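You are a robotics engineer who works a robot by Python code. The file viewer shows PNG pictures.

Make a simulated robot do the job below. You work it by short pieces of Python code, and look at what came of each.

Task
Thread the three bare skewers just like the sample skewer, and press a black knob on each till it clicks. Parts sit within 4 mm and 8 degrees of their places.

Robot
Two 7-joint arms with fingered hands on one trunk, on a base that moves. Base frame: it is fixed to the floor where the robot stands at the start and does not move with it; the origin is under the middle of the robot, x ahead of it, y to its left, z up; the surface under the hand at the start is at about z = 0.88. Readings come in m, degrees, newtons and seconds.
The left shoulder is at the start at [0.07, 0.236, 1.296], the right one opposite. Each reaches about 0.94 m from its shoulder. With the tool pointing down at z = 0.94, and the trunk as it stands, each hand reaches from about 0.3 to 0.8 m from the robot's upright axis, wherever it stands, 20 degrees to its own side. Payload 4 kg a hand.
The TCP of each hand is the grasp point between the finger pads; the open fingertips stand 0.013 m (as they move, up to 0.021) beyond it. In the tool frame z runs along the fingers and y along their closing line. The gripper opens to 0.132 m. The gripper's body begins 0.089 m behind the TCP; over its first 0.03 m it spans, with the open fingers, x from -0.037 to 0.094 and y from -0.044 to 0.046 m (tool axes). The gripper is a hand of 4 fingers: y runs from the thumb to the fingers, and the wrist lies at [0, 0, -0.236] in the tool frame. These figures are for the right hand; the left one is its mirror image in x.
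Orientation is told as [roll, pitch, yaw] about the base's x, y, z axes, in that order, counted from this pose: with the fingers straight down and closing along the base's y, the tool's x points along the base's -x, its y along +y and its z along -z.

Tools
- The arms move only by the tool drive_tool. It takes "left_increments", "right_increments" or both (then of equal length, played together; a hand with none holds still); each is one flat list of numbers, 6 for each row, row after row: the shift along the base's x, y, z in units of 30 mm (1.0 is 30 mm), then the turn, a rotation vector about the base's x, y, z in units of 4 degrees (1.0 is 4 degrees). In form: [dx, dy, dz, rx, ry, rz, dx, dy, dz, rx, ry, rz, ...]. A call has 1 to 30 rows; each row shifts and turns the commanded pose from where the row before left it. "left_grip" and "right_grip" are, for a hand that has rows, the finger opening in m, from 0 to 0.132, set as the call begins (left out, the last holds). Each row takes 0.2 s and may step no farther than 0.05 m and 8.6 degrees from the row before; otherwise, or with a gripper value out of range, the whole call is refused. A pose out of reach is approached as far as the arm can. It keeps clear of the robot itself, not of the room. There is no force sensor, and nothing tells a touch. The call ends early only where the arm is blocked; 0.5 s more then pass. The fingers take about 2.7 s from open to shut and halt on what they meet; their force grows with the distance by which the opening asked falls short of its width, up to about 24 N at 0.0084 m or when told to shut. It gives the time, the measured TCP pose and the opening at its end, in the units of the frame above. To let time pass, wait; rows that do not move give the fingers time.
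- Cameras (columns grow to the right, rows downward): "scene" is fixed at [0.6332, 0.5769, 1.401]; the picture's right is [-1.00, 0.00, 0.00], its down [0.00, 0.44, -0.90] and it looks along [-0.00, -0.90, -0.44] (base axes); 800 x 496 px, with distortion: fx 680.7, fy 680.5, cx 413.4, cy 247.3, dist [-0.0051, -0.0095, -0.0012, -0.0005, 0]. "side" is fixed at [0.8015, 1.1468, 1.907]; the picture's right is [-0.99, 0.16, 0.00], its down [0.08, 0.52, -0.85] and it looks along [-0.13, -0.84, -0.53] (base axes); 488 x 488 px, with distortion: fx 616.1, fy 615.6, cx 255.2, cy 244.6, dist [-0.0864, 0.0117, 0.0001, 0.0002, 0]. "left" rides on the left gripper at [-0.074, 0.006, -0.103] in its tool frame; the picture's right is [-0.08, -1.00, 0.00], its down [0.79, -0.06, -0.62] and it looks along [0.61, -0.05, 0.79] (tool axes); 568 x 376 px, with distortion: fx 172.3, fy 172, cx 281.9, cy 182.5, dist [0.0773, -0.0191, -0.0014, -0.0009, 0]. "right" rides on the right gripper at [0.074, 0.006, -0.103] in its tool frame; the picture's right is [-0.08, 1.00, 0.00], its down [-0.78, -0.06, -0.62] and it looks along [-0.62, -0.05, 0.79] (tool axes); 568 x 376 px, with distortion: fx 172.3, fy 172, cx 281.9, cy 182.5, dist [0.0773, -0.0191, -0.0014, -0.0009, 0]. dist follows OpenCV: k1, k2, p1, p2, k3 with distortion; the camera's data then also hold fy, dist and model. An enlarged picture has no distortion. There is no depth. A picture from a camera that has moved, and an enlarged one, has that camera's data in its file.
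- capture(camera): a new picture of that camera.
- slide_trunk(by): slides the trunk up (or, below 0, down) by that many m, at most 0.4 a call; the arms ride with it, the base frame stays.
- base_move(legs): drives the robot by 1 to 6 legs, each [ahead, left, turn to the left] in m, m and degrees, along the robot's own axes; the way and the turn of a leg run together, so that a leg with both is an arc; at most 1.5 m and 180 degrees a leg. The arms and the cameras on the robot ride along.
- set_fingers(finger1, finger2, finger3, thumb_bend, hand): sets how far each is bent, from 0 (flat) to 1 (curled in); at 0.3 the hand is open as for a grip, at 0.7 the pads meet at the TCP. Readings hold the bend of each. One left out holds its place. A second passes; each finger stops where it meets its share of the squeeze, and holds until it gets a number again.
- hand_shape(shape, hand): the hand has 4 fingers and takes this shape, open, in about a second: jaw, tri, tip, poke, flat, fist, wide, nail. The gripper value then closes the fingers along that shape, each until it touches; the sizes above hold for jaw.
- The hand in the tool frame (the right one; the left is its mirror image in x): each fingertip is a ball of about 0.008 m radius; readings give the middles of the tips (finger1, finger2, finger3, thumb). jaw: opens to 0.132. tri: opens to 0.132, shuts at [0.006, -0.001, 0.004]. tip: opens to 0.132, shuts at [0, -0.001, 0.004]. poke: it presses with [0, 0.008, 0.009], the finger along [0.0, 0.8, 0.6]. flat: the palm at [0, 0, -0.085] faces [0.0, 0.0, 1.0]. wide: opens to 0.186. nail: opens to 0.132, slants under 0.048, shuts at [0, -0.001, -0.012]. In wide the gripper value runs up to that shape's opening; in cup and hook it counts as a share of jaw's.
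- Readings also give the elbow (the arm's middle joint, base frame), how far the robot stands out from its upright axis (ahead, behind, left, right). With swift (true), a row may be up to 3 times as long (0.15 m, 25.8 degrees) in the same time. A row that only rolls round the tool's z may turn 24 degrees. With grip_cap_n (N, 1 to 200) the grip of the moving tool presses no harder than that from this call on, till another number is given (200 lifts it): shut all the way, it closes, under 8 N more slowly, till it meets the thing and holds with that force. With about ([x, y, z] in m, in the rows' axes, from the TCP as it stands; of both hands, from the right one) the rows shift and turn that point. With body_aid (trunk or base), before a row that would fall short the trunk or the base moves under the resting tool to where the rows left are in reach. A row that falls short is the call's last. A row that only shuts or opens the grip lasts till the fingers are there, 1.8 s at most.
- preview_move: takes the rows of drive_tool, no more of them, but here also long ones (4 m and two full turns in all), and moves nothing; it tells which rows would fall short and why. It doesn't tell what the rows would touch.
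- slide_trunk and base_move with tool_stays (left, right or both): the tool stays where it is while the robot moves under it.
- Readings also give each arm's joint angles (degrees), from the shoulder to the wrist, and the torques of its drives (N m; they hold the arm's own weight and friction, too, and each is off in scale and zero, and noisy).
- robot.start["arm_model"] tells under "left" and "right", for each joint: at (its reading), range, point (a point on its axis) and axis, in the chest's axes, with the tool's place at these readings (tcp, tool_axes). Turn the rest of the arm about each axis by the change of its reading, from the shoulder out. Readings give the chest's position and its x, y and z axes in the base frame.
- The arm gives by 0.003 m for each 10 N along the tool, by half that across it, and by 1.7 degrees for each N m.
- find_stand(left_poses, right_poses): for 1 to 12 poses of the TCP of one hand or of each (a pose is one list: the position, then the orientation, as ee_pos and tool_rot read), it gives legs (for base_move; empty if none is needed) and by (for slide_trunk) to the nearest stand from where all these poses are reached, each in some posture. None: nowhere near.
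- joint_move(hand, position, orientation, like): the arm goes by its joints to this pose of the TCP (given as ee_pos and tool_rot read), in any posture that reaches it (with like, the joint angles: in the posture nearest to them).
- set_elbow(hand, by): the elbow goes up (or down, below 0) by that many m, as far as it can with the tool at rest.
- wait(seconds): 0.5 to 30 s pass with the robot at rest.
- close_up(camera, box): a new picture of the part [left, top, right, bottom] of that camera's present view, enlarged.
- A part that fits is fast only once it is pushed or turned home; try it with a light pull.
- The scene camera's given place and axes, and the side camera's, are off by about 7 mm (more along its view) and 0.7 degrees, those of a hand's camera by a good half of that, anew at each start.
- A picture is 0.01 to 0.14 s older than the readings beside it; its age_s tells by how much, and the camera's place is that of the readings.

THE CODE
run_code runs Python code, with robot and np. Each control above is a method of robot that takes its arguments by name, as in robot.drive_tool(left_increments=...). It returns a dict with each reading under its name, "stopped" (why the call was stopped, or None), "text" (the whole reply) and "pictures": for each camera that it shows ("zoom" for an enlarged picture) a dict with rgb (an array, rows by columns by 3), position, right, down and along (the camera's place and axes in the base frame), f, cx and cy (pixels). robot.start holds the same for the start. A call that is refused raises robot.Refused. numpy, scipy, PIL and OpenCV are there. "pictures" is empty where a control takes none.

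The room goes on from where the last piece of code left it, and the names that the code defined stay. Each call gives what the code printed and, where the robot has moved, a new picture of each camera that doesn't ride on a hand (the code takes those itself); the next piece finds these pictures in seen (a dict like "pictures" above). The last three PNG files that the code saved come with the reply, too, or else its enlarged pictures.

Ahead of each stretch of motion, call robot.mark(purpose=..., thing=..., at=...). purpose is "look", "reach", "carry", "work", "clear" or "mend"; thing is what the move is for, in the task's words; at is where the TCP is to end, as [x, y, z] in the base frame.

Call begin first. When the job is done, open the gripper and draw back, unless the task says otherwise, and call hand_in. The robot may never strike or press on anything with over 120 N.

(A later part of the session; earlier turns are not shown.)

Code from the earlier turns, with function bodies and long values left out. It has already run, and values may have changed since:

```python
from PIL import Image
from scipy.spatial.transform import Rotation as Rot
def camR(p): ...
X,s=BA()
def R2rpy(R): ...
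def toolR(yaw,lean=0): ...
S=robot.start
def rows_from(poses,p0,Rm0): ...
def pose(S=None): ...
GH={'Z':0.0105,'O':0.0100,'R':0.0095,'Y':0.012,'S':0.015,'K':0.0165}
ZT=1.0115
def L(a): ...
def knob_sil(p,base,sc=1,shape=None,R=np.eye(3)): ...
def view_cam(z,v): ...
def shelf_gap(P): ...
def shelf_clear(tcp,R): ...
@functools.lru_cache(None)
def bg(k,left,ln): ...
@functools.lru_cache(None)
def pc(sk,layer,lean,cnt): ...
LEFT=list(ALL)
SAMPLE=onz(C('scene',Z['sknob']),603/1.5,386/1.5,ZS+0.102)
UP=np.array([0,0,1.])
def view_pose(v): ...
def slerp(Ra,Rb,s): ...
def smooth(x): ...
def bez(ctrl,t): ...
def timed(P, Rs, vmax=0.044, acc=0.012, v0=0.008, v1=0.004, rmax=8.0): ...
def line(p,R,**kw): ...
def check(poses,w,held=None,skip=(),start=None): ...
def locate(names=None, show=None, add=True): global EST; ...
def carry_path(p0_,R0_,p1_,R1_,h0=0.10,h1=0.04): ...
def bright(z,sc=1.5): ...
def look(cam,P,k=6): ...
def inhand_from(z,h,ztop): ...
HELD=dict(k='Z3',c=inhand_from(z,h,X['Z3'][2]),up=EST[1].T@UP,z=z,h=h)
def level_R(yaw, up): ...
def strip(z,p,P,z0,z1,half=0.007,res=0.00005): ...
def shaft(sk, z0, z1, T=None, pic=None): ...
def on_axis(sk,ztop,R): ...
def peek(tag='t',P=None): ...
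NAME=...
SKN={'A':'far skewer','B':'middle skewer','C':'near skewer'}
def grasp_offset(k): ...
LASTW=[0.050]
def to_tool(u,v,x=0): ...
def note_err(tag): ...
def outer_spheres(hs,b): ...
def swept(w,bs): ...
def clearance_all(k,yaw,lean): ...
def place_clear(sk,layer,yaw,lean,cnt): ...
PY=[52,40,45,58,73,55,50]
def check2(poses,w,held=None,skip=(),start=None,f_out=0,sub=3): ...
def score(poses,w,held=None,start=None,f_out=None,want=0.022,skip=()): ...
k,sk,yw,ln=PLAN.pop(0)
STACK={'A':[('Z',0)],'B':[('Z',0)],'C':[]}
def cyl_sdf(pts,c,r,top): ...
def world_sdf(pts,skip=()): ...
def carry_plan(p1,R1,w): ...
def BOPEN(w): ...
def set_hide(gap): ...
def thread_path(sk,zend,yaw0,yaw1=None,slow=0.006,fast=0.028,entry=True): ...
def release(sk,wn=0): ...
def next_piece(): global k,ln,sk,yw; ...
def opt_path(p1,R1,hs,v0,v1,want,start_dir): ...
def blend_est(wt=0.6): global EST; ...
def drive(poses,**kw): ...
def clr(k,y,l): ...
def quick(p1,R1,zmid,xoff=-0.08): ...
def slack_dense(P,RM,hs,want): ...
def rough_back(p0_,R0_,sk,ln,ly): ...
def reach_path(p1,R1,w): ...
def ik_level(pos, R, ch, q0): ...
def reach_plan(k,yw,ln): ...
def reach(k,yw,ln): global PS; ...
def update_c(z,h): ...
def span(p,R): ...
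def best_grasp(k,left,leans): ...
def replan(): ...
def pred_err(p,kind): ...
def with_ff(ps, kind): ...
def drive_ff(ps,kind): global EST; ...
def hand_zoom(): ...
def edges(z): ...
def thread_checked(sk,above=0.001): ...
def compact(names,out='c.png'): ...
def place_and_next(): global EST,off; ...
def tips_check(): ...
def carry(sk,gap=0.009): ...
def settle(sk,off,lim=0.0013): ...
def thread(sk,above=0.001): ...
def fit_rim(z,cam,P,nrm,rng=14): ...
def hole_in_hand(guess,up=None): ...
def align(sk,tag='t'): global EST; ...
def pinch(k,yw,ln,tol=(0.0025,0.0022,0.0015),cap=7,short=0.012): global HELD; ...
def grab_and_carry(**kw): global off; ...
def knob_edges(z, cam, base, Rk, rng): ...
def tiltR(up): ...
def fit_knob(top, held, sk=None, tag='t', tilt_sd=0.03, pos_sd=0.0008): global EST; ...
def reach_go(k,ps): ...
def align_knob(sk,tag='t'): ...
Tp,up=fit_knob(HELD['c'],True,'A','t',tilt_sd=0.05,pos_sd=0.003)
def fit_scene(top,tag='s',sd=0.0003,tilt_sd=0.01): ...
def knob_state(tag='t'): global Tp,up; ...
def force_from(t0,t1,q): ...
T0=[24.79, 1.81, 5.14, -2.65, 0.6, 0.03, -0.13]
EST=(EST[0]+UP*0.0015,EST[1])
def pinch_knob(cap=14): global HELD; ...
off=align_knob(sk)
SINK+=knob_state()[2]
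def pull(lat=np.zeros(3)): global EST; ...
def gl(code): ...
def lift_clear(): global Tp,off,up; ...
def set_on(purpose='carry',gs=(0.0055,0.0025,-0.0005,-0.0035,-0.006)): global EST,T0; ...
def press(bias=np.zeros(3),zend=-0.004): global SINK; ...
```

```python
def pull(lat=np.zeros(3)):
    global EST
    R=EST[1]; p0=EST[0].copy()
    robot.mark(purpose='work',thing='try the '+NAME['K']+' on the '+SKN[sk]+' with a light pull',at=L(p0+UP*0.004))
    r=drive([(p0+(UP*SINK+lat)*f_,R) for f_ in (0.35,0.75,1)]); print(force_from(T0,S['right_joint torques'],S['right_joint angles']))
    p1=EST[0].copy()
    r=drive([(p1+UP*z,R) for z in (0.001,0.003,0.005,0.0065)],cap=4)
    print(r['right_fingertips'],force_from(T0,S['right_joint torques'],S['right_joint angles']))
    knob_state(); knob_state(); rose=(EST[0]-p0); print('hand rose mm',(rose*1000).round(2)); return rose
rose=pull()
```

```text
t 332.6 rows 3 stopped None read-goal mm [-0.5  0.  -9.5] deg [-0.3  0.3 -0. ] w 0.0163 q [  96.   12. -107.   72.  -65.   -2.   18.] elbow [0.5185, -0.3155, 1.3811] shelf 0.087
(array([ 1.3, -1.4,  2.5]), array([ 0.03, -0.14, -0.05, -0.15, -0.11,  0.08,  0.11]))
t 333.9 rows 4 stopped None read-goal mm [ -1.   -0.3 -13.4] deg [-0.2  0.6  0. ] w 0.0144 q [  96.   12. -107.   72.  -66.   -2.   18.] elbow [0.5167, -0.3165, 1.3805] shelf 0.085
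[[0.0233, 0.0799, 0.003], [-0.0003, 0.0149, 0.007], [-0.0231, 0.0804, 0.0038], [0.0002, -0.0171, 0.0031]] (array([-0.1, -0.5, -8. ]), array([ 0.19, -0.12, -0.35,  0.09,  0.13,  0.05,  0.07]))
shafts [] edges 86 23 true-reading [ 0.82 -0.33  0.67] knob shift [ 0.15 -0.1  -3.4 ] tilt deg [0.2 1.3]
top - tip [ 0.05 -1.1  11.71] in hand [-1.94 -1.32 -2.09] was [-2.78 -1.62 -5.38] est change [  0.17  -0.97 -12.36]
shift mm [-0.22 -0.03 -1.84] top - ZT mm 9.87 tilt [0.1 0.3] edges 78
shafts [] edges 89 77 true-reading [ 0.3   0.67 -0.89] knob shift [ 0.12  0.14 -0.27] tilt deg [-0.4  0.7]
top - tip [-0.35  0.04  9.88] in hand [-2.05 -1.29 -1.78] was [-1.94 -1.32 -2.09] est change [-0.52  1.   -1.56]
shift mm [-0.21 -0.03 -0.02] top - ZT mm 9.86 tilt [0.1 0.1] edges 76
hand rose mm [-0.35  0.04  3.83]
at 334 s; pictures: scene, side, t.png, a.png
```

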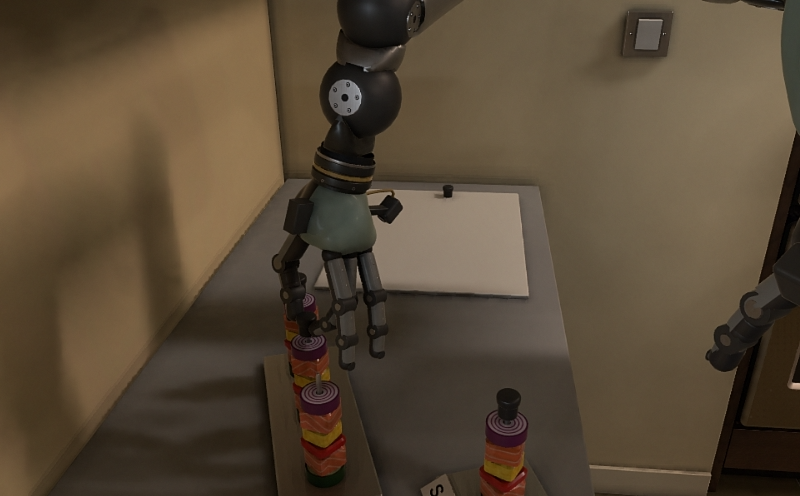

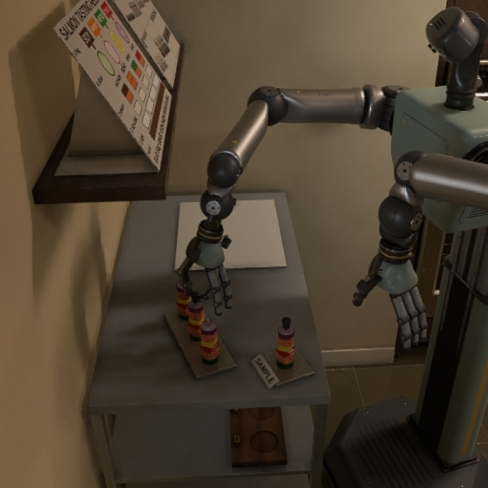

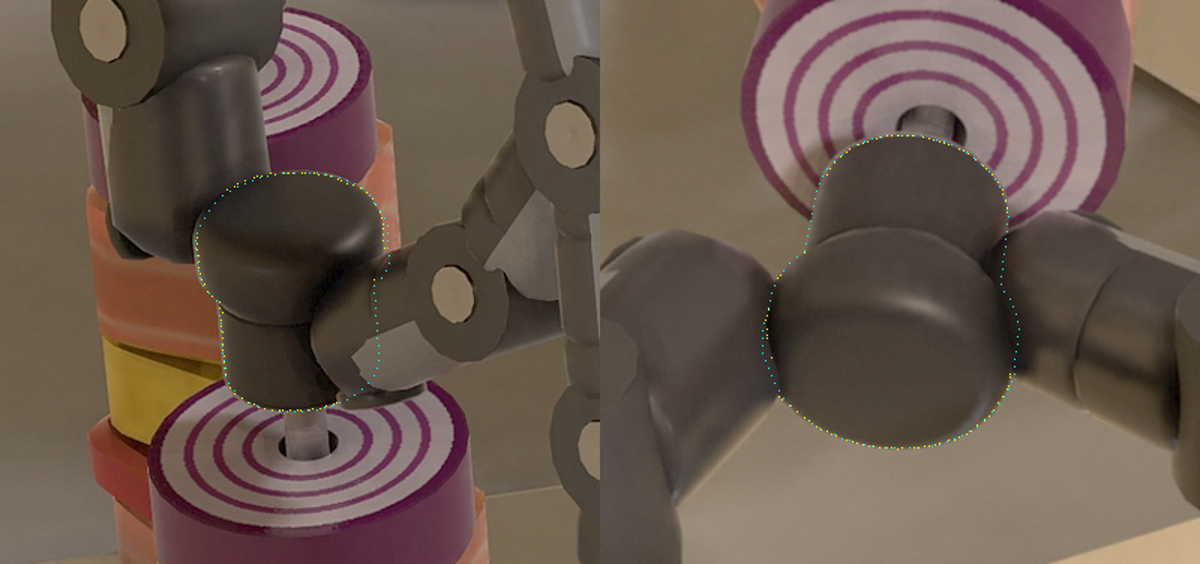

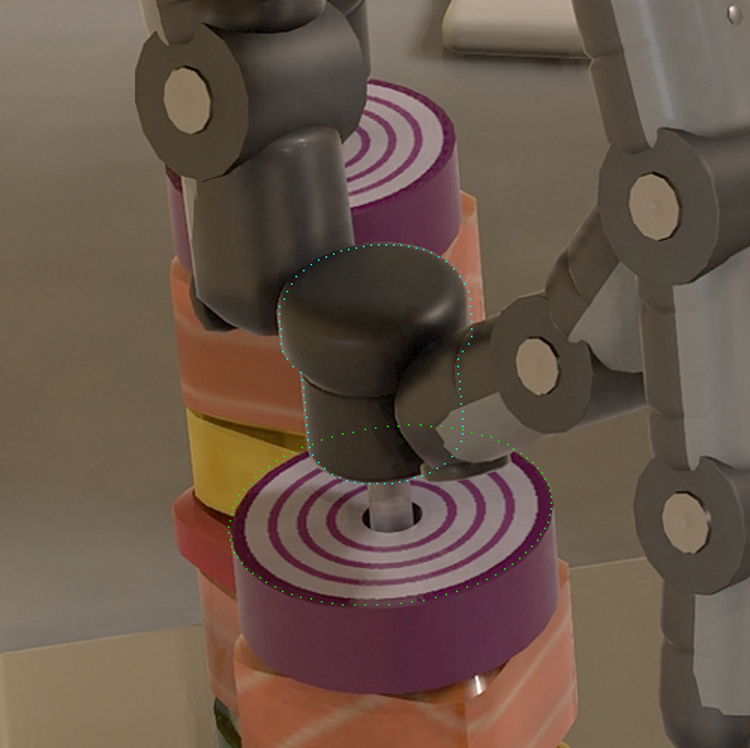

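```python
EST=(EST[0]+UP*0.003,EST[1])
next_piece()
print(S['right_fingertips'])
b=fit_scene(np.r_[X['B'][:2],ZT+0.010],sd=0.0005,tilt_sd=0.05); Image.fromarray(b[2]).resize((750,748),Image.BICUBIC).save('a.png')
```

```text
t 335.6 rows 1 stopped None read-goal mm [-0.4  0.6  0.8] deg [ 0.1 -0.1 -0. ] w 0.032 q [  97.   12. -106.   72.  -66.   -2.   18.] elbow [0.5163, -0.3165, 1.3823] shelf 0.085
NEXT K1 C 10 12
path 0.726 m, top z 1.054, slack -0.1 low [('Bs', 4.1), ('K1', 4.3), ('floor', 7.7), ('B', 14.5), ('As', 22.9)]
there and back: every row is in reach
t 341.2 rows 23 stopped None read-goal mm [-0.8  0.5  0.8] deg [ 0.  -0.  -0.1] w 0.032 q [  87.   90. -114.   79.  -52.    8.  -11.] elbow [0.2433, -0.6641, 1.3358] shelf 0.228
shafts [] edges 108 20 true-reading [-0.01 -0.17 -1.15] knob shift [-0.32  0.51  0.02] tilt deg [ 0. -0.]
knob from pinch (along, across, height) mm [-1.3 -0.  16.2]
[[0.0234, 0.1031, -0.0115], [0.0001, 0.0241, 0.0056], [-0.0229, 0.1031, -0.0117], [0.0006, -0.026, 0.0032]]
shift mm [-0.11 -0.07 -0.09] top - ZT mm 9.91 tilt [-0.1 -0.2] edges 112
at 341 s; pictures: scene, side, t3.png, t.png, a.png
```

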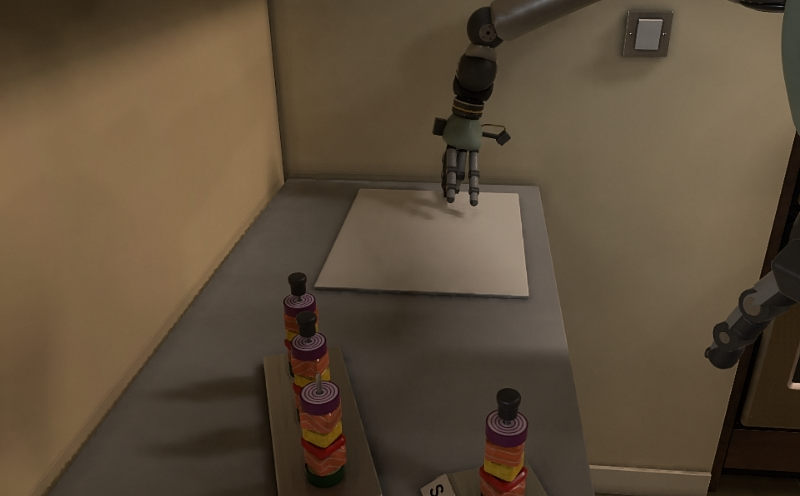

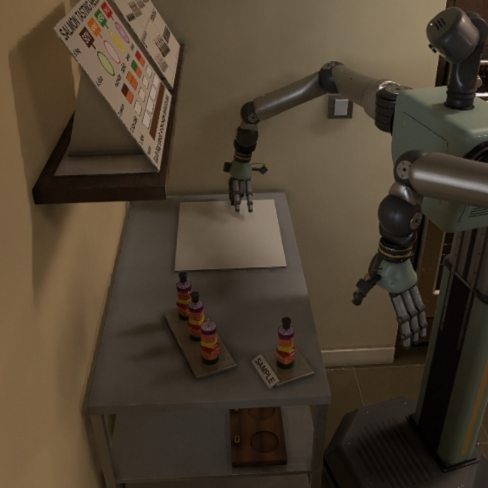

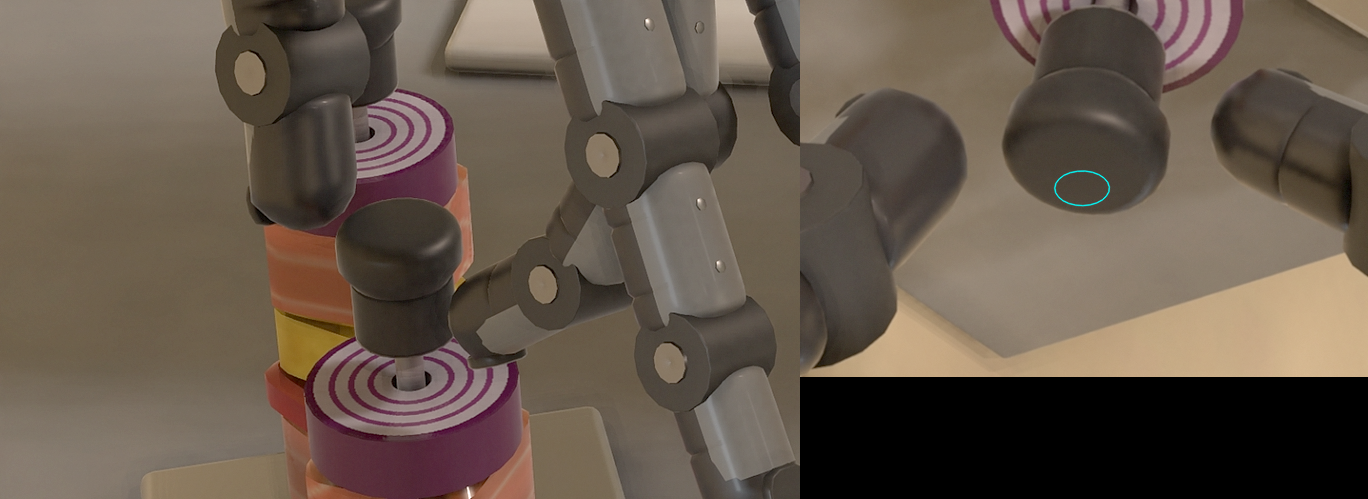

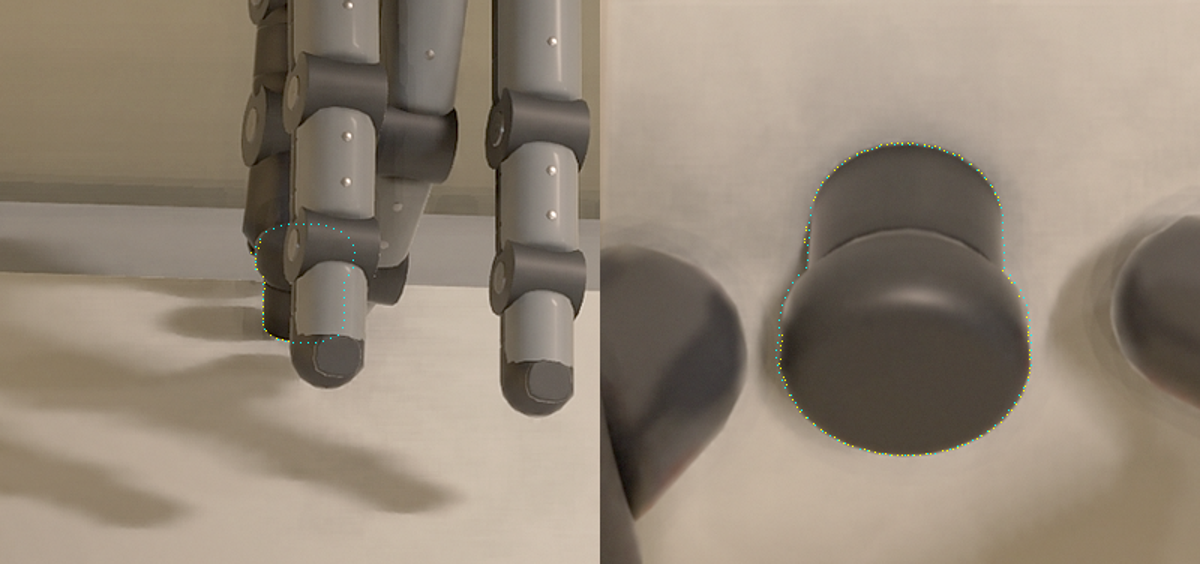

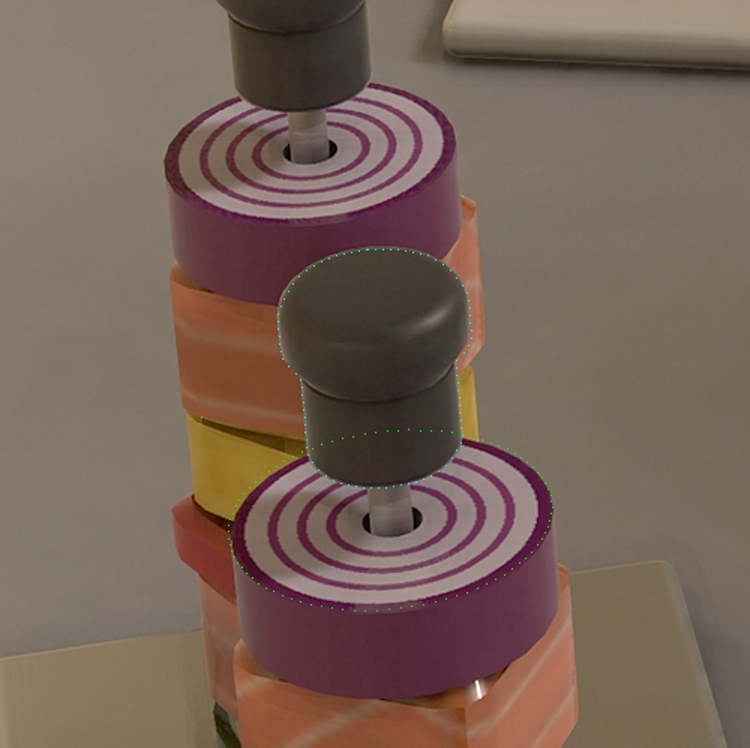

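```python
GH['K']=0.0154
def pinch_knob(cap=22):
    global HELD
    note_err('pick'); g=grasp_offset(k); y=EST[1][:,1]; x=np.cross(y,UP)
    d=0.8*((g[0]-0.0002)*y+g[1]*x) if np.hypot(*g[:2])>0.0007 else np.zeros(3)
    if abs(g[2]-GH['K'])>0.0005: d=d-UP*(g[2]-GH['K'])
    r=drive([(EST[0]+d,EST[1])]*8,grip=0.006,cap=cap); LASTW[0]=0.0; LEFT.remove(k); print(r['right_fingertips'],r['right_bend'])
    HELD=dict(k=k,c=np.array([-0.0022,-0.0012,-0.003]),up=EST[1].T@UP+np.array([0,-0.08,0])); HELD['up']/=np.linalg.norm(HELD['up'])
    for it in range(3):
        Tp,up=fit_knob(HELD['c'],True,tilt_sd=0.08,pos_sd=0.002); HELD['c']=EST[1].T@(Tp-EST[0]); HELD['up']=EST[1].T@up
    print('in hand',(HELD['c']*1000).round(1),HELD['up'].round(3),'moved',((Tp-X[k])*1000).round(1))
print('last stable',HELD['up'].round(3))
pinch_knob()
```

```text
last stable [-0.257 -0.127 -0.958]
arm error pick [-2.5  0.8 -3.4]
t 343.3 rows 8 stopped None read-goal mm [ 1.1 -0.2  0.9] deg [-0. -0.  0.] w 0.0172 q [  87.   90. -114.   78.  -52.    8.  -11.] elbow [0.246, -0.6607, 1.3372] shelf 0.229
[[0.0227, 0.0888, -0.0007], [0.0007, 0.0126, 0.0044], [-0.0231, 0.0805, 0.0028], [0.0, -0.0174, 0.0028]] [0.14, 0.67, 0.24, 0.64]
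shafts [] edges 82 19 true-reading [ 0.41  0.03 -0.11] knob shift [-0.23 -1.01  1.52] tilt deg [ 3.1 -8.4]
shafts [] edges 85 19 true-reading [ 0.26  0.03 -0.1 ] knob shift [ 0.12 -0.11 -0.1 ] tilt deg [ 3.5 -8.7]
shafts [] edges 86 17 true-reading [ 0.02  0.06 -0.15] knob shift [ 0.15 -0.03 -0.01] tilt deg [ 4.2 -8.8]
in hand [-2.3 -2.3 -4.4] [-0.248 -0.164 -0.955] moved [ 1.  -1.2  2.9]
at 343 s; pictures: scene, side, t.png
```

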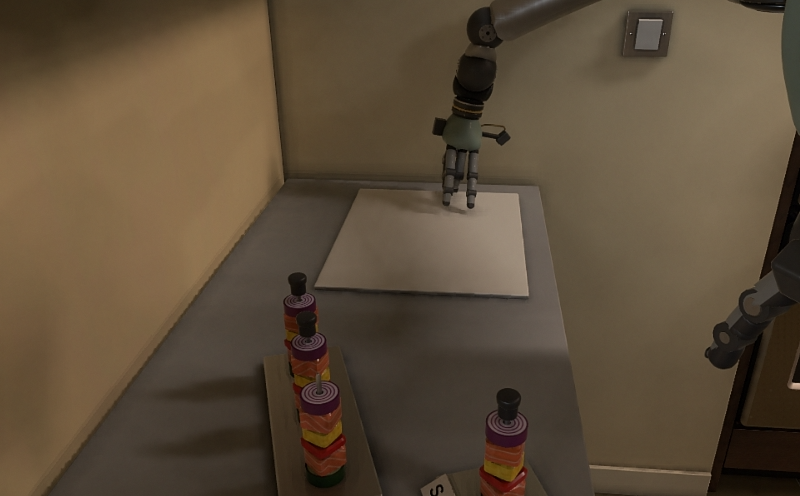

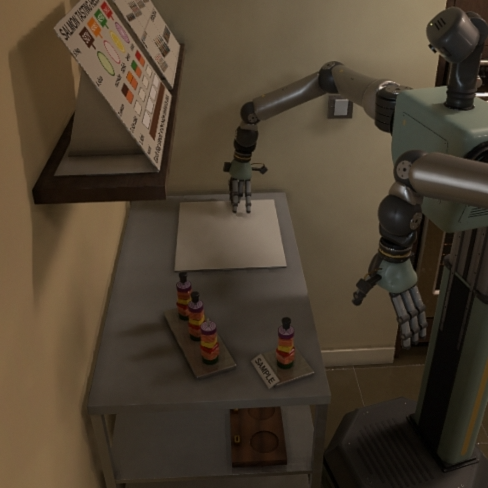

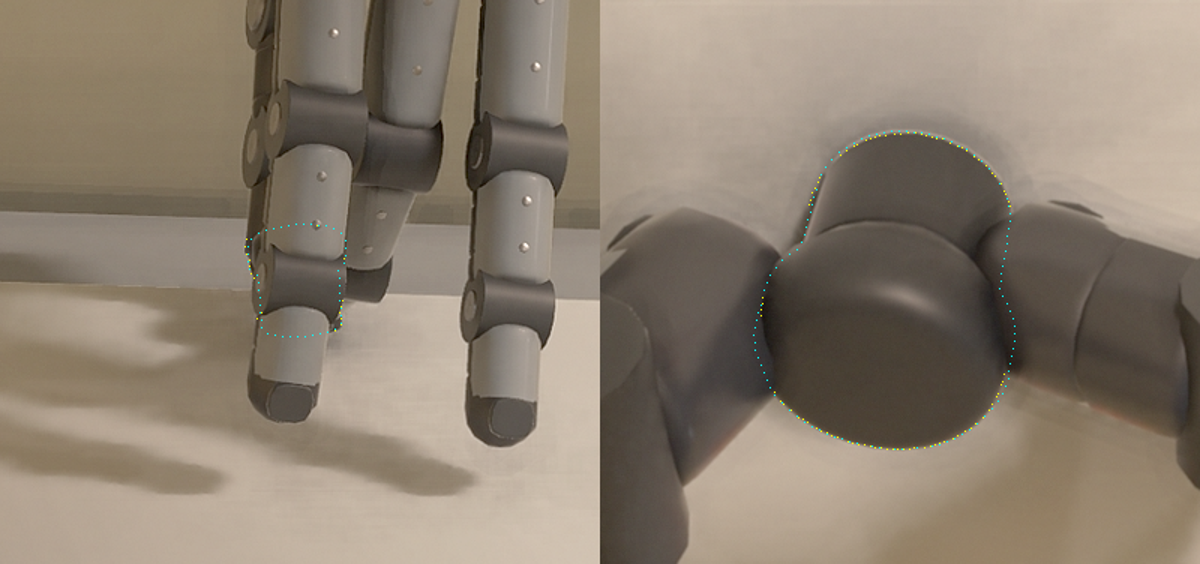

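```python
carry(sk); HELD['hide']=0.008
for it in range(2):
    Tp,up=fit_knob(HELD['c'],True,sk,'t',tilt_sd=0.06,pos_sd=0.002); HELD['c']=EST[1].T@(Tp-EST[0]); HELD['up']=EST[1].T@up
off=align_knob(sk); note_err('hover'+sk); print(HELD['up'].round(3))
```

```text
path 0.813 m, top z 1.070, slack -0.0 low [('floor', 2.7), ('C', 8.6), ('Cs', 29.2), ('Bs', 30.3), ('As', 38.0)]
t 349.4 rows 25 stopped None read-goal mm [0.6 0.6 0.7] deg [ 0.  -0.1 -0.2] w 0.0171 q [  98.   -2. -107.   63.  -68.    0.   23.] elbow [0.5035, -0.2333, 1.3902] shelf 0.118
tips [[0.0227, 0.0888, -0.0007], [-0.0005, 0.014, 0.0048], [-0.023, 0.0782, 0.0029], [-0.0005, -0.0168, 0.002]] [0.14, 0.67, 0.26, 0.65]
shafts ['C'] edges 95 75 true-reading [ 0.3  -0.21 -0.85] knob shift [-0.73  0.86 -0.08] tilt deg [-0.8 -0.6]
shafts ['C'] edges 95 73 true-reading [ 0.3  -0.2  -0.94] knob shift [-0.04 -0.02  0.04] tilt deg [-0.9 -0.6]
shafts ['C'] edges 94 74 true-reading [ 0.32 -0.19 -0.93] knob shift [-0.01 -0.    0.01] tilt deg [-0.9 -0.6]
in hand [-2.5 -1.2 -4.5] mouth - tip mm [0.48 2.48 8.79] top - tip [ 0.15  2.26 30.79]
arm error hoverC [-0.5  1.2 -2.6]
[-0.232 -0.161 -0.959]
at 349 s; pictures: scene, side, t.png
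```

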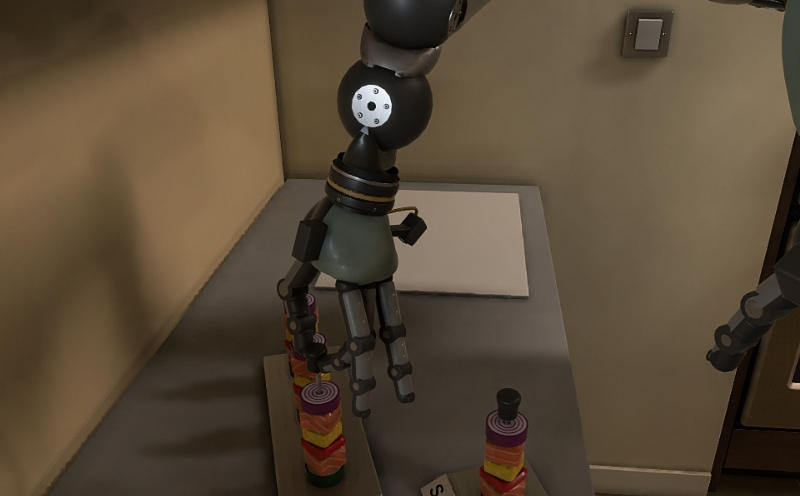

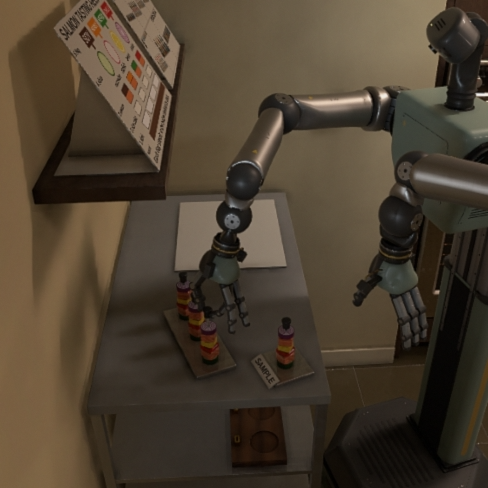

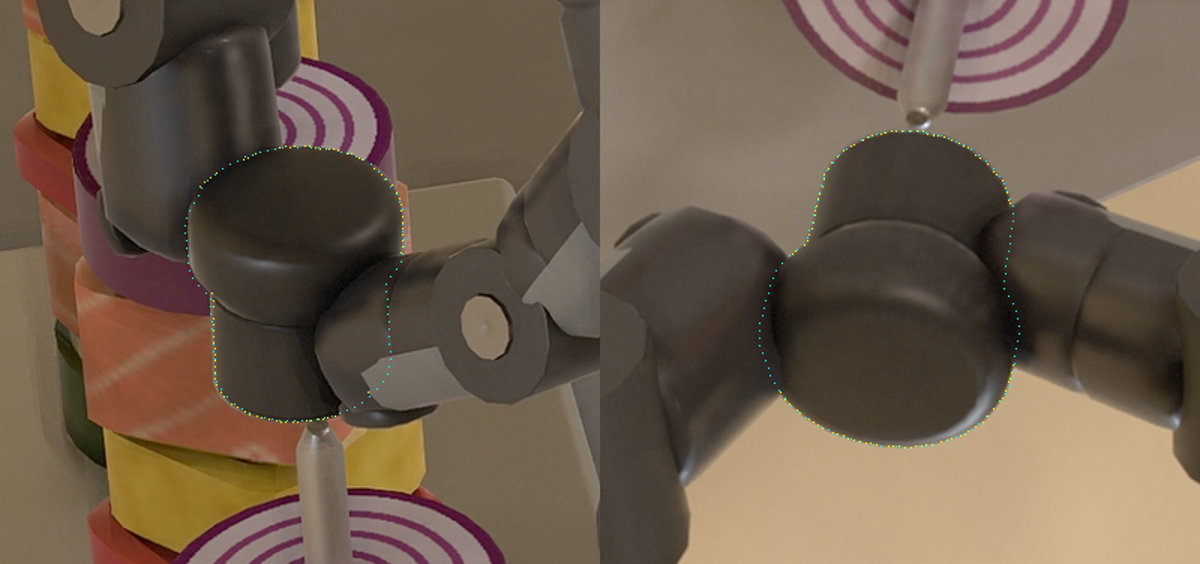

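```python
set_on('carry',(0.0065,0.0035,0.0005,-0.003,-0.006))
```

```text
turn [-0.5   0.82  0.02]
t 350.7 rows 5 stopped None read-goal mm [-1.9 -0.9  0.6] deg [0.  0.2 0. ] w 0.0171 q [  97.   -2. -108.   61.  -68.    1.   22.] elbow [0.5045, -0.2287, 1.3835] shelf 0.118
[[0.0227, 0.0888, -0.0007], [-0.0005, 0.014, 0.0048], [-0.023, 0.0782, 0.0029], [-0.0005, -0.0168, 0.002]] [25.57, 2.88, 3.76, -4.03, 0.33, 0.02, -0.14]
shafts [] edges 91 85 true-reading [ 0.97  0.52 -0.29] knob shift [-0.24 -0.04 -0.1 ] tilt deg [-1.4 -0.7]
top - tip [-0.71 -0.15 15.61] in hand [-2.32 -1.06 -4.5 ] was [-2.52 -1.23 -4.53] est change [-0.47 -0.08 -0.26]
shift mm [-0.17  0.03  0.28] top - ZT mm 15.91 tilt [ 0.3 -1.3] edges 78
shafts [] edges 92 86 true-reading [ 0.97  0.51 -0.26] knob shift [-0.05  0.04 -0.02] tilt deg [-1.7 -0.7]
top - tip [-0.77 -0.13 15.62] in hand [-2.31 -0.99 -4.5 ] was [-2.32 -1.06 -4.5 ] est change [-0.   -0.01  0.03]
shift mm [-0.18  0.03  0.21] top - ZT mm 15.85 tilt [ 0.2 -1. ] edges 77
at 351 s; pictures: scene, side, t.png, a.png
```

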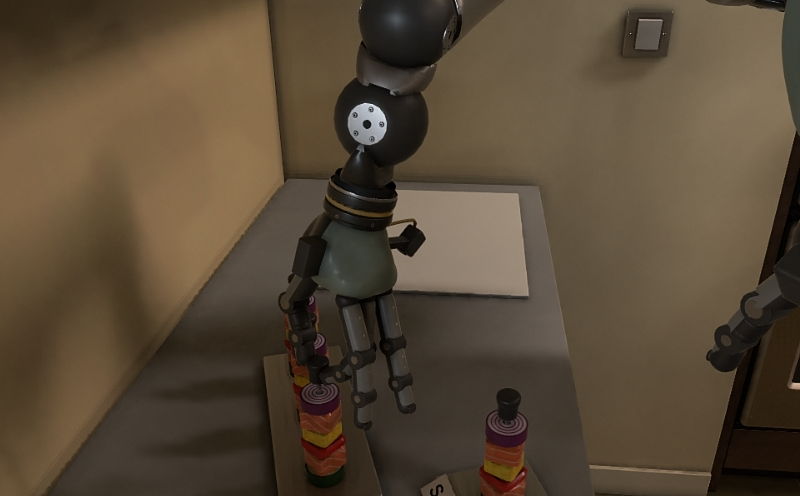

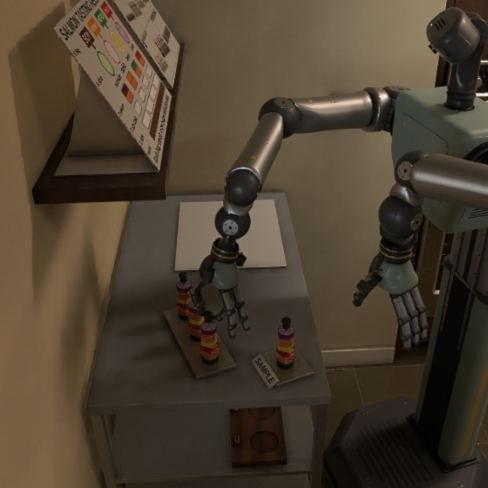

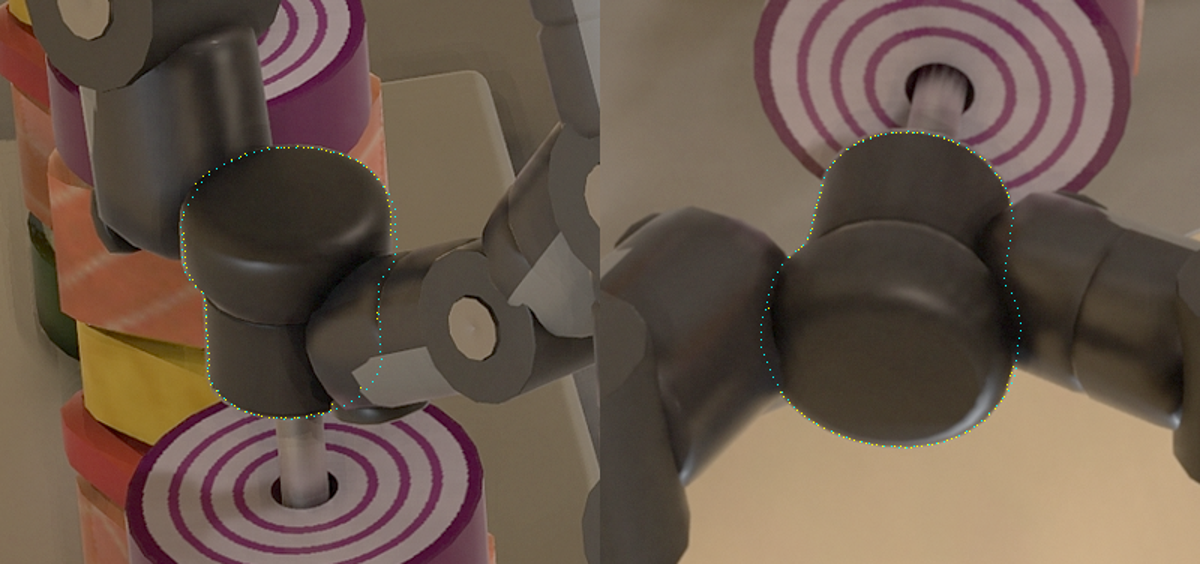

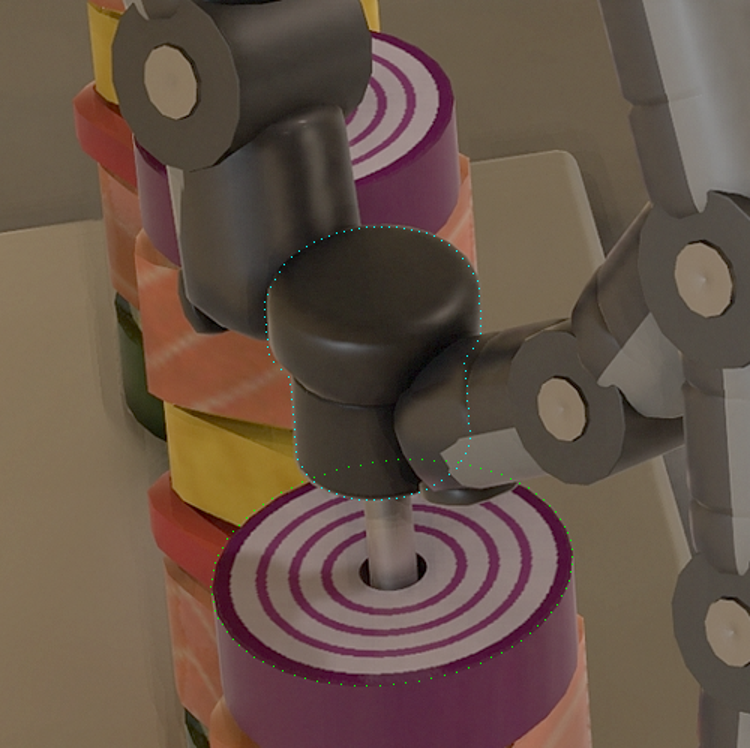

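```python
press(np.array([0.0002,0.0002,0]),zend=-0.003)
```

```text
t 352.4 rows 8 stopped None read-goal mm [-1.   0.3 11.3] deg [ 0.3 -0.5 -0.2] w 0.0182 q [  96.   -3. -108.   60.  -67.    0.   22.] elbow [0.5054, -0.2263, 1.3736] shelf 0.122
[[0.0227, 0.0888, -0.0007], [0.0009, 0.0128, 0.0027], [-0.023, 0.0782, 0.0029], [-0.0005, -0.0168, 0.002]] (array([-3.2, -2.4, 23.5]), array([ 0.02, -0.3 , -0.08, -0.29, -0.26, -0.05, -0.06]))
shafts [] edges 96 72 true-reading [-0.2   0.3  -0.17] knob shift [-0.27 -0.31  2.62] tilt deg [-0.9  0.2]
top - tip [-0.6   0.4  10.18] in hand [-2.54 -1.41 -7.1 ] was [-2.31 -0.99 -4.5 ] est change [-0.18  0.59 10.55]
shift mm [0.01 0.04 0.04] top - ZT mm 10.24 tilt [ 1.  -1.2] edges 79
shafts [] edges 92 78 true-reading [-0.16  0.25 -0.16] knob shift [ 0.14 -0.1  -0.02] tilt deg [-0.3 -0.2]
top - tip [-0.43  0.26 10.16] in hand [-2.54 -1.57 -7.05] was [-2.54 -1.41 -7.1 ] est change [ 0.04 -0.04  0.01]
shift mm [-0.04  0.03  0.03] top - ZT mm 10.21 tilt [ 0.9 -1.1] edges 79
shafts [] edges 91 82 true-reading [-0.03  0.25 -0.18] knob shift [ 0.17 -0.19  0.04] tilt deg [ 0.6 -0.9]
top - tip [-0.12  0.06 10.18] in hand [-2.5  -1.83 -7.06] was [-2.54 -1.57 -7.05] est change [ 0.14 -0.   -0.02]
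shift mm [-0.02  0.03  0.05] top - ZT mm 10.26 tilt [ 1.  -1.2] edges 82
sink 0.010534954430509336
at 352 s; pictures: scene, side, t.png, a.png
```

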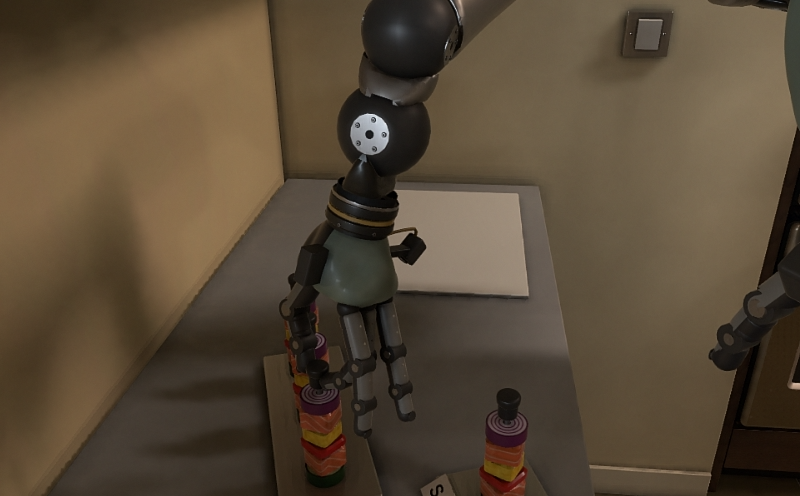

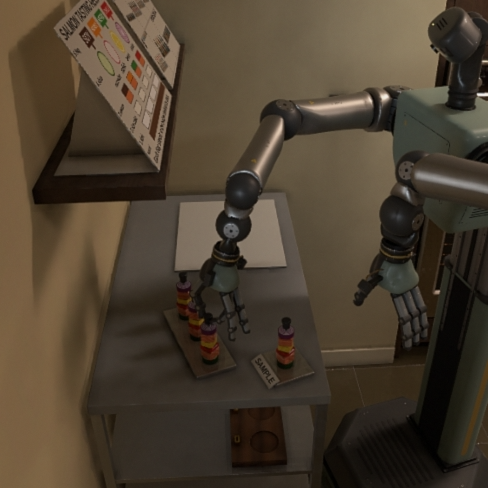

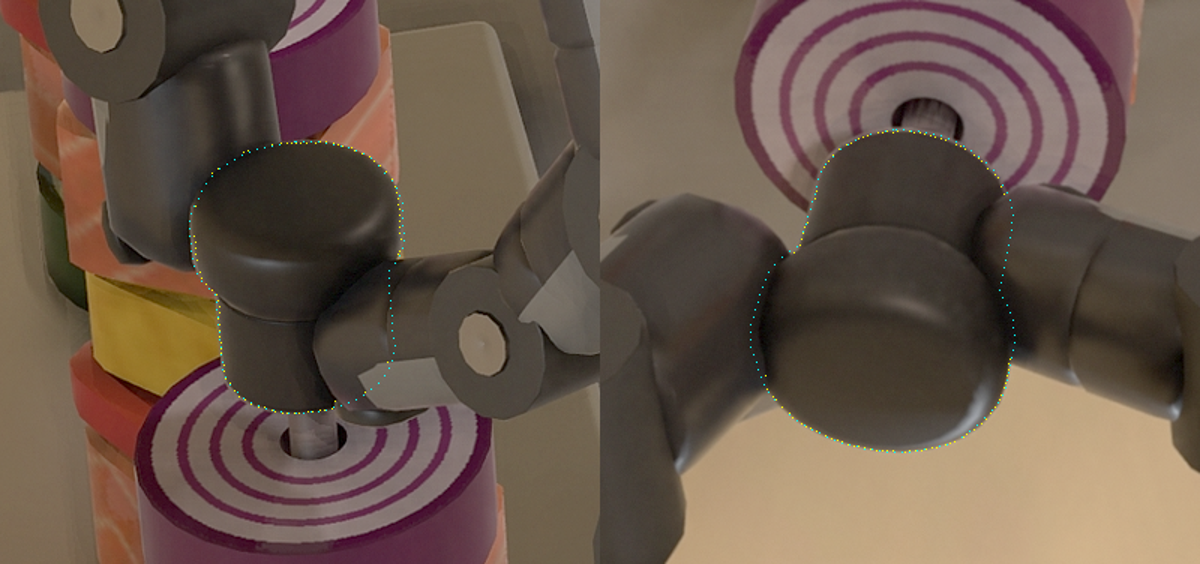

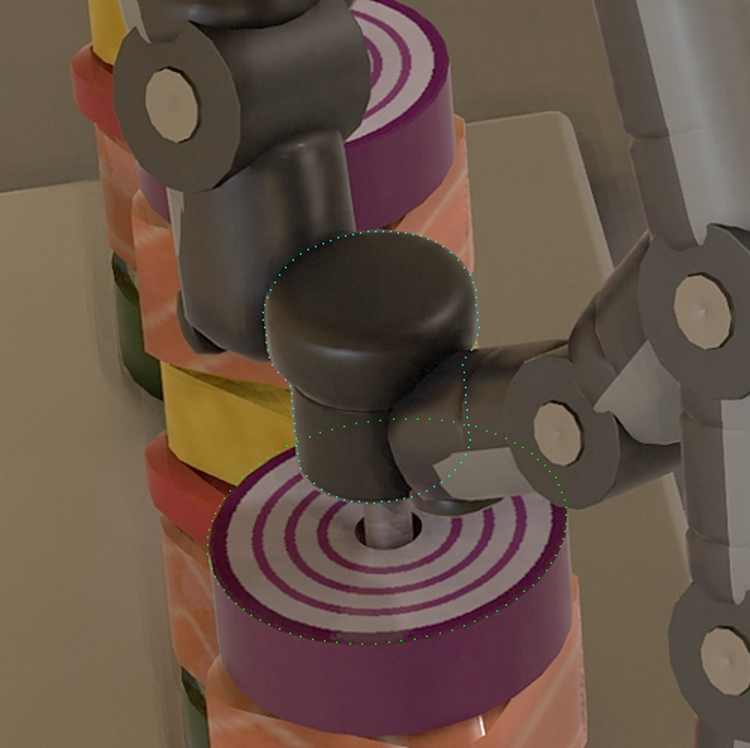

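```python
rose=pull()
```

```text
t 353.3 rows 3 stopped None read-goal mm [-1.4 -3.  -8.5] deg [-0.2  0.3 -0. ] w 0.0182 q [  96.   -3. -108.   61.  -68.    0.   22.] elbow [0.506, -0.228, 1.3771] shelf 0.120
(array([0.1, 0.7, 3.1]), array([-0.  ,  0.14,  0.03,  0.25,  0.12, -0.14,  0.06]))
t 354.6 rows 4 stopped None read-goal mm [ -2.1  -1.7 -12.6] deg [-0.4  0.4  0.2] w 0.0159 q [  96.   -2. -107.   61.  -68.    0.   22.] elbow [0.5034, -0.2304, 1.3799] shelf 0.117
[[0.0231, 0.081, 0.0024], [0.0003, 0.0154, 0.006], [-0.0229, 0.0787, 0.0023], [-0.0003, -0.0188, 0.003]] (array([ 0.2,  2.4, -6.3]), array([ 0.08,  0.36, -0.08,  0.6 ,  0.43, -0.08,  0.01]))
shafts [] edges 96 19 true-reading [ 0.97 -0.3   0.58] knob shift [ 0.66  0.82 -4.03] tilt deg [1.3 0.6]
top - tip [-0.17 -0.71 11.76] in hand [-2.6  -1.17 -2.95] was [-2.5  -1.83 -7.06] est change [ -0.77  -1.64 -11.42]
shift mm [-0.36  0.   -1.79] top - ZT mm 10.0 tilt [-0.3 -0.3] edges 79
shafts [] edges 98 78 true-reading [ 0.8   0.84 -0.61] knob shift [-0.22  0.16 -0.27] tilt deg [-0.6  0.5]
top - tip [-0.55  0.59 10.3 ] in hand [-2.53 -0.86 -2.74] was [-2.6  -1.17 -2.95] est change [-0.16  1.14 -1.2 ]
shift mm [-0.32 -0.   -0.31] top - ZT mm 10.01 tilt [-0.1 -0.5] edges 81
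hand rose mm [-0.93 -0.5   4.42]
at 355 s; pictures: scene, side, t.png, a.png
```

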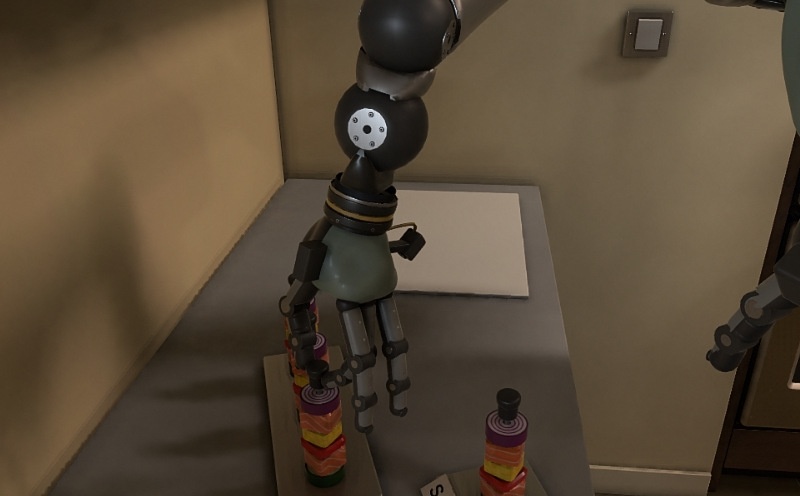

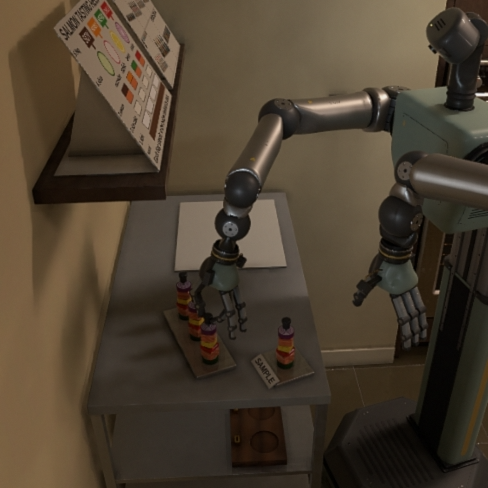

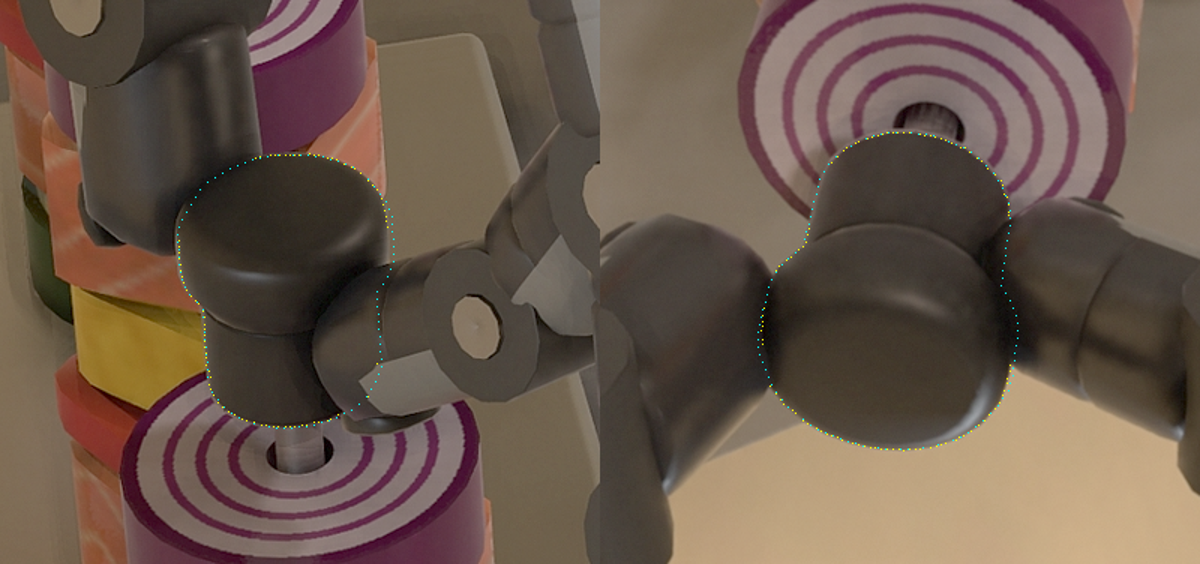

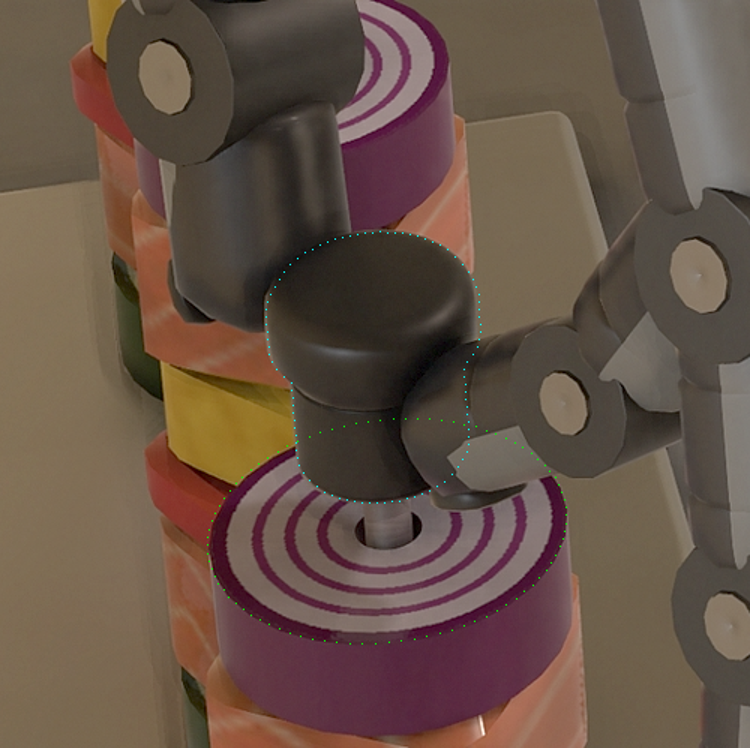

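```python
EST=(EST[0]+UP*0.0025,EST[1])
STACK['C'].append(('K',0))
Rend=toolR(30,12); pend=np.array([0.56,-0.17,1.10]); t=np.linspace(0,1,60)
Pb=bez([EST[0],EST[0]+UP*0.05,EST[0]+np.array([-0.03,-0.01,0.075]),pend+np.array([0.06,0.10,0.01]),pend],t)
BACK=timed(Pb,[slerp(EST[1],Rend,smooth(np.clip((x-0.15)/0.85,0,1))) for x in t],acc=0.009,v0=0.006,v1=0.004)
for w in (0.033,0.06,0.10,0.132):
    res,_=check2(BACK,w,f_out=0.27 if w<0.05 else 0.1); print(w,[(j,round(float(d.min())*1000,1)) for j,d in sorted(res.items(),key=lambda e:e[1].min())[:6]])
STACK['C'].pop()
print(len(BACK),robot.preview_move(right_increments=rows_from(BACK,*EST))['text'].split('\n')[0]); print(S['left_ee_pos'],S['left_grip_width'])
```

```text
0.033 [('Cs', 5.4), ('C', 14.5), ('As', 38.0), ('Bs', 38.0), ('sample', 41.9), ('B', 56.4)]
0.06 [('Cs', 18.9), ('C', 27.5), ('As', 38.0), ('Bs', 38.0), ('sample', 41.9), ('B', 50.5)]
0.1 [('Bs', 33.0), ('Cs', 35.9), ('As', 38.0), ('sample', 41.9), ('B', 44.8), ('C', 47.2)]
0.132 [('Bs', 32.7), ('As', 38.0), ('Cs', 38.0), ('sample', 41.9), ('B', 44.0), ('C', 63.0)]
12 every row is in reach
[0.391, 0.2634, 1.1407] 0.132
at 355 s; pictures: scene, side
```

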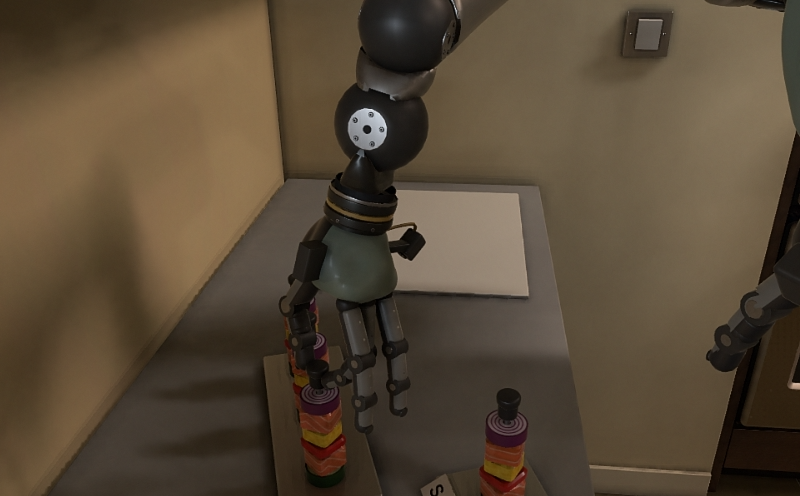

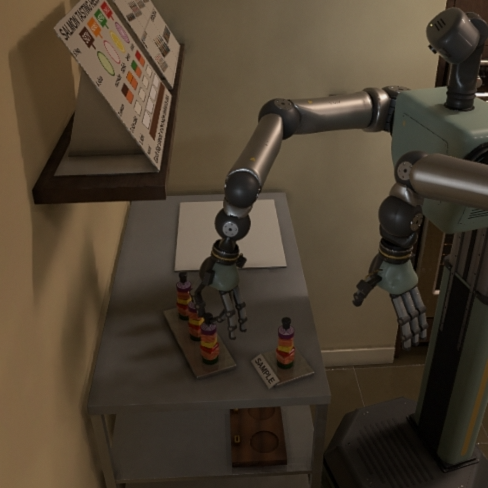

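```python
release('C',0.034)
robot.mark(purpose='clear',thing='finished skewers',at=L(pend))
r=drive(BACK,grip=0.132)
ims=[]
for j in 'ABC':
    b=fit_scene(np.r_[X[j][:2],ZT+0.010],sd=0.0005,tilt_sd=0.05); ims.append(b[2][:,80:420])
b=fit_scene(np.r_[SAMPLE[:2],ZT+0.010],sd=0.0005,tilt_sd=0.05); ims.append(b[2][:,80:420])
Image.fromarray(np.hstack(ims)).save('a.png')
z1=robot.close_up(camera='scene',box=[200,255,590,496])['pictures']['zoom']; Image.fromarray(bright(z1,1)).resize((1400,868),Image.BICUBIC).save('b.png')
z2=robot.close_up(camera='side',box=[160,255,310,405])['pictures']['zoom']; Image.fromarray(bright(z2,1)).resize((1000,1000),Image.BICUBIC).save('c.png')
```

```text
t 356.3 rows 1 stopped None read-goal mm [-0.4 -0.2 -0. ] deg [ 0.1 -0.1 -0. ] w 0.0342 q [  96.   -2. -107.   61.  -68.    0.   22.] elbow [0.5039, -0.2311, 1.3797] shelf 0.117
t 359.7 rows 12 stopped None read-goal mm [ 0.  -1.  -0.8] deg [0. 0. 0.] w 0.1319 q [ 117.   39. -112.  125.  -69.    4.   64.] elbow [0.4562, -0.4791, 1.4716] shelf 0.225
shift mm [-0.   -0.   -0.27] top - ZT mm 9.73 tilt [-0.2  1.7] edges 98
shift mm [-0.09 -0.09 -0.09] top - ZT mm 9.91 tilt [-0.  -0.4] edges 110
shift mm [-0.18 -0.03  0.15] top - ZT mm 10.15 tilt [-0.  -1.2] edges 122
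shift mm [ 0.18  0.1  -0.21] top - ZT mm 9.79 tilt [-0.3 -1.6] edges 121
at 360 s; pictures: scene, side, a.png, b.png, c.png
```

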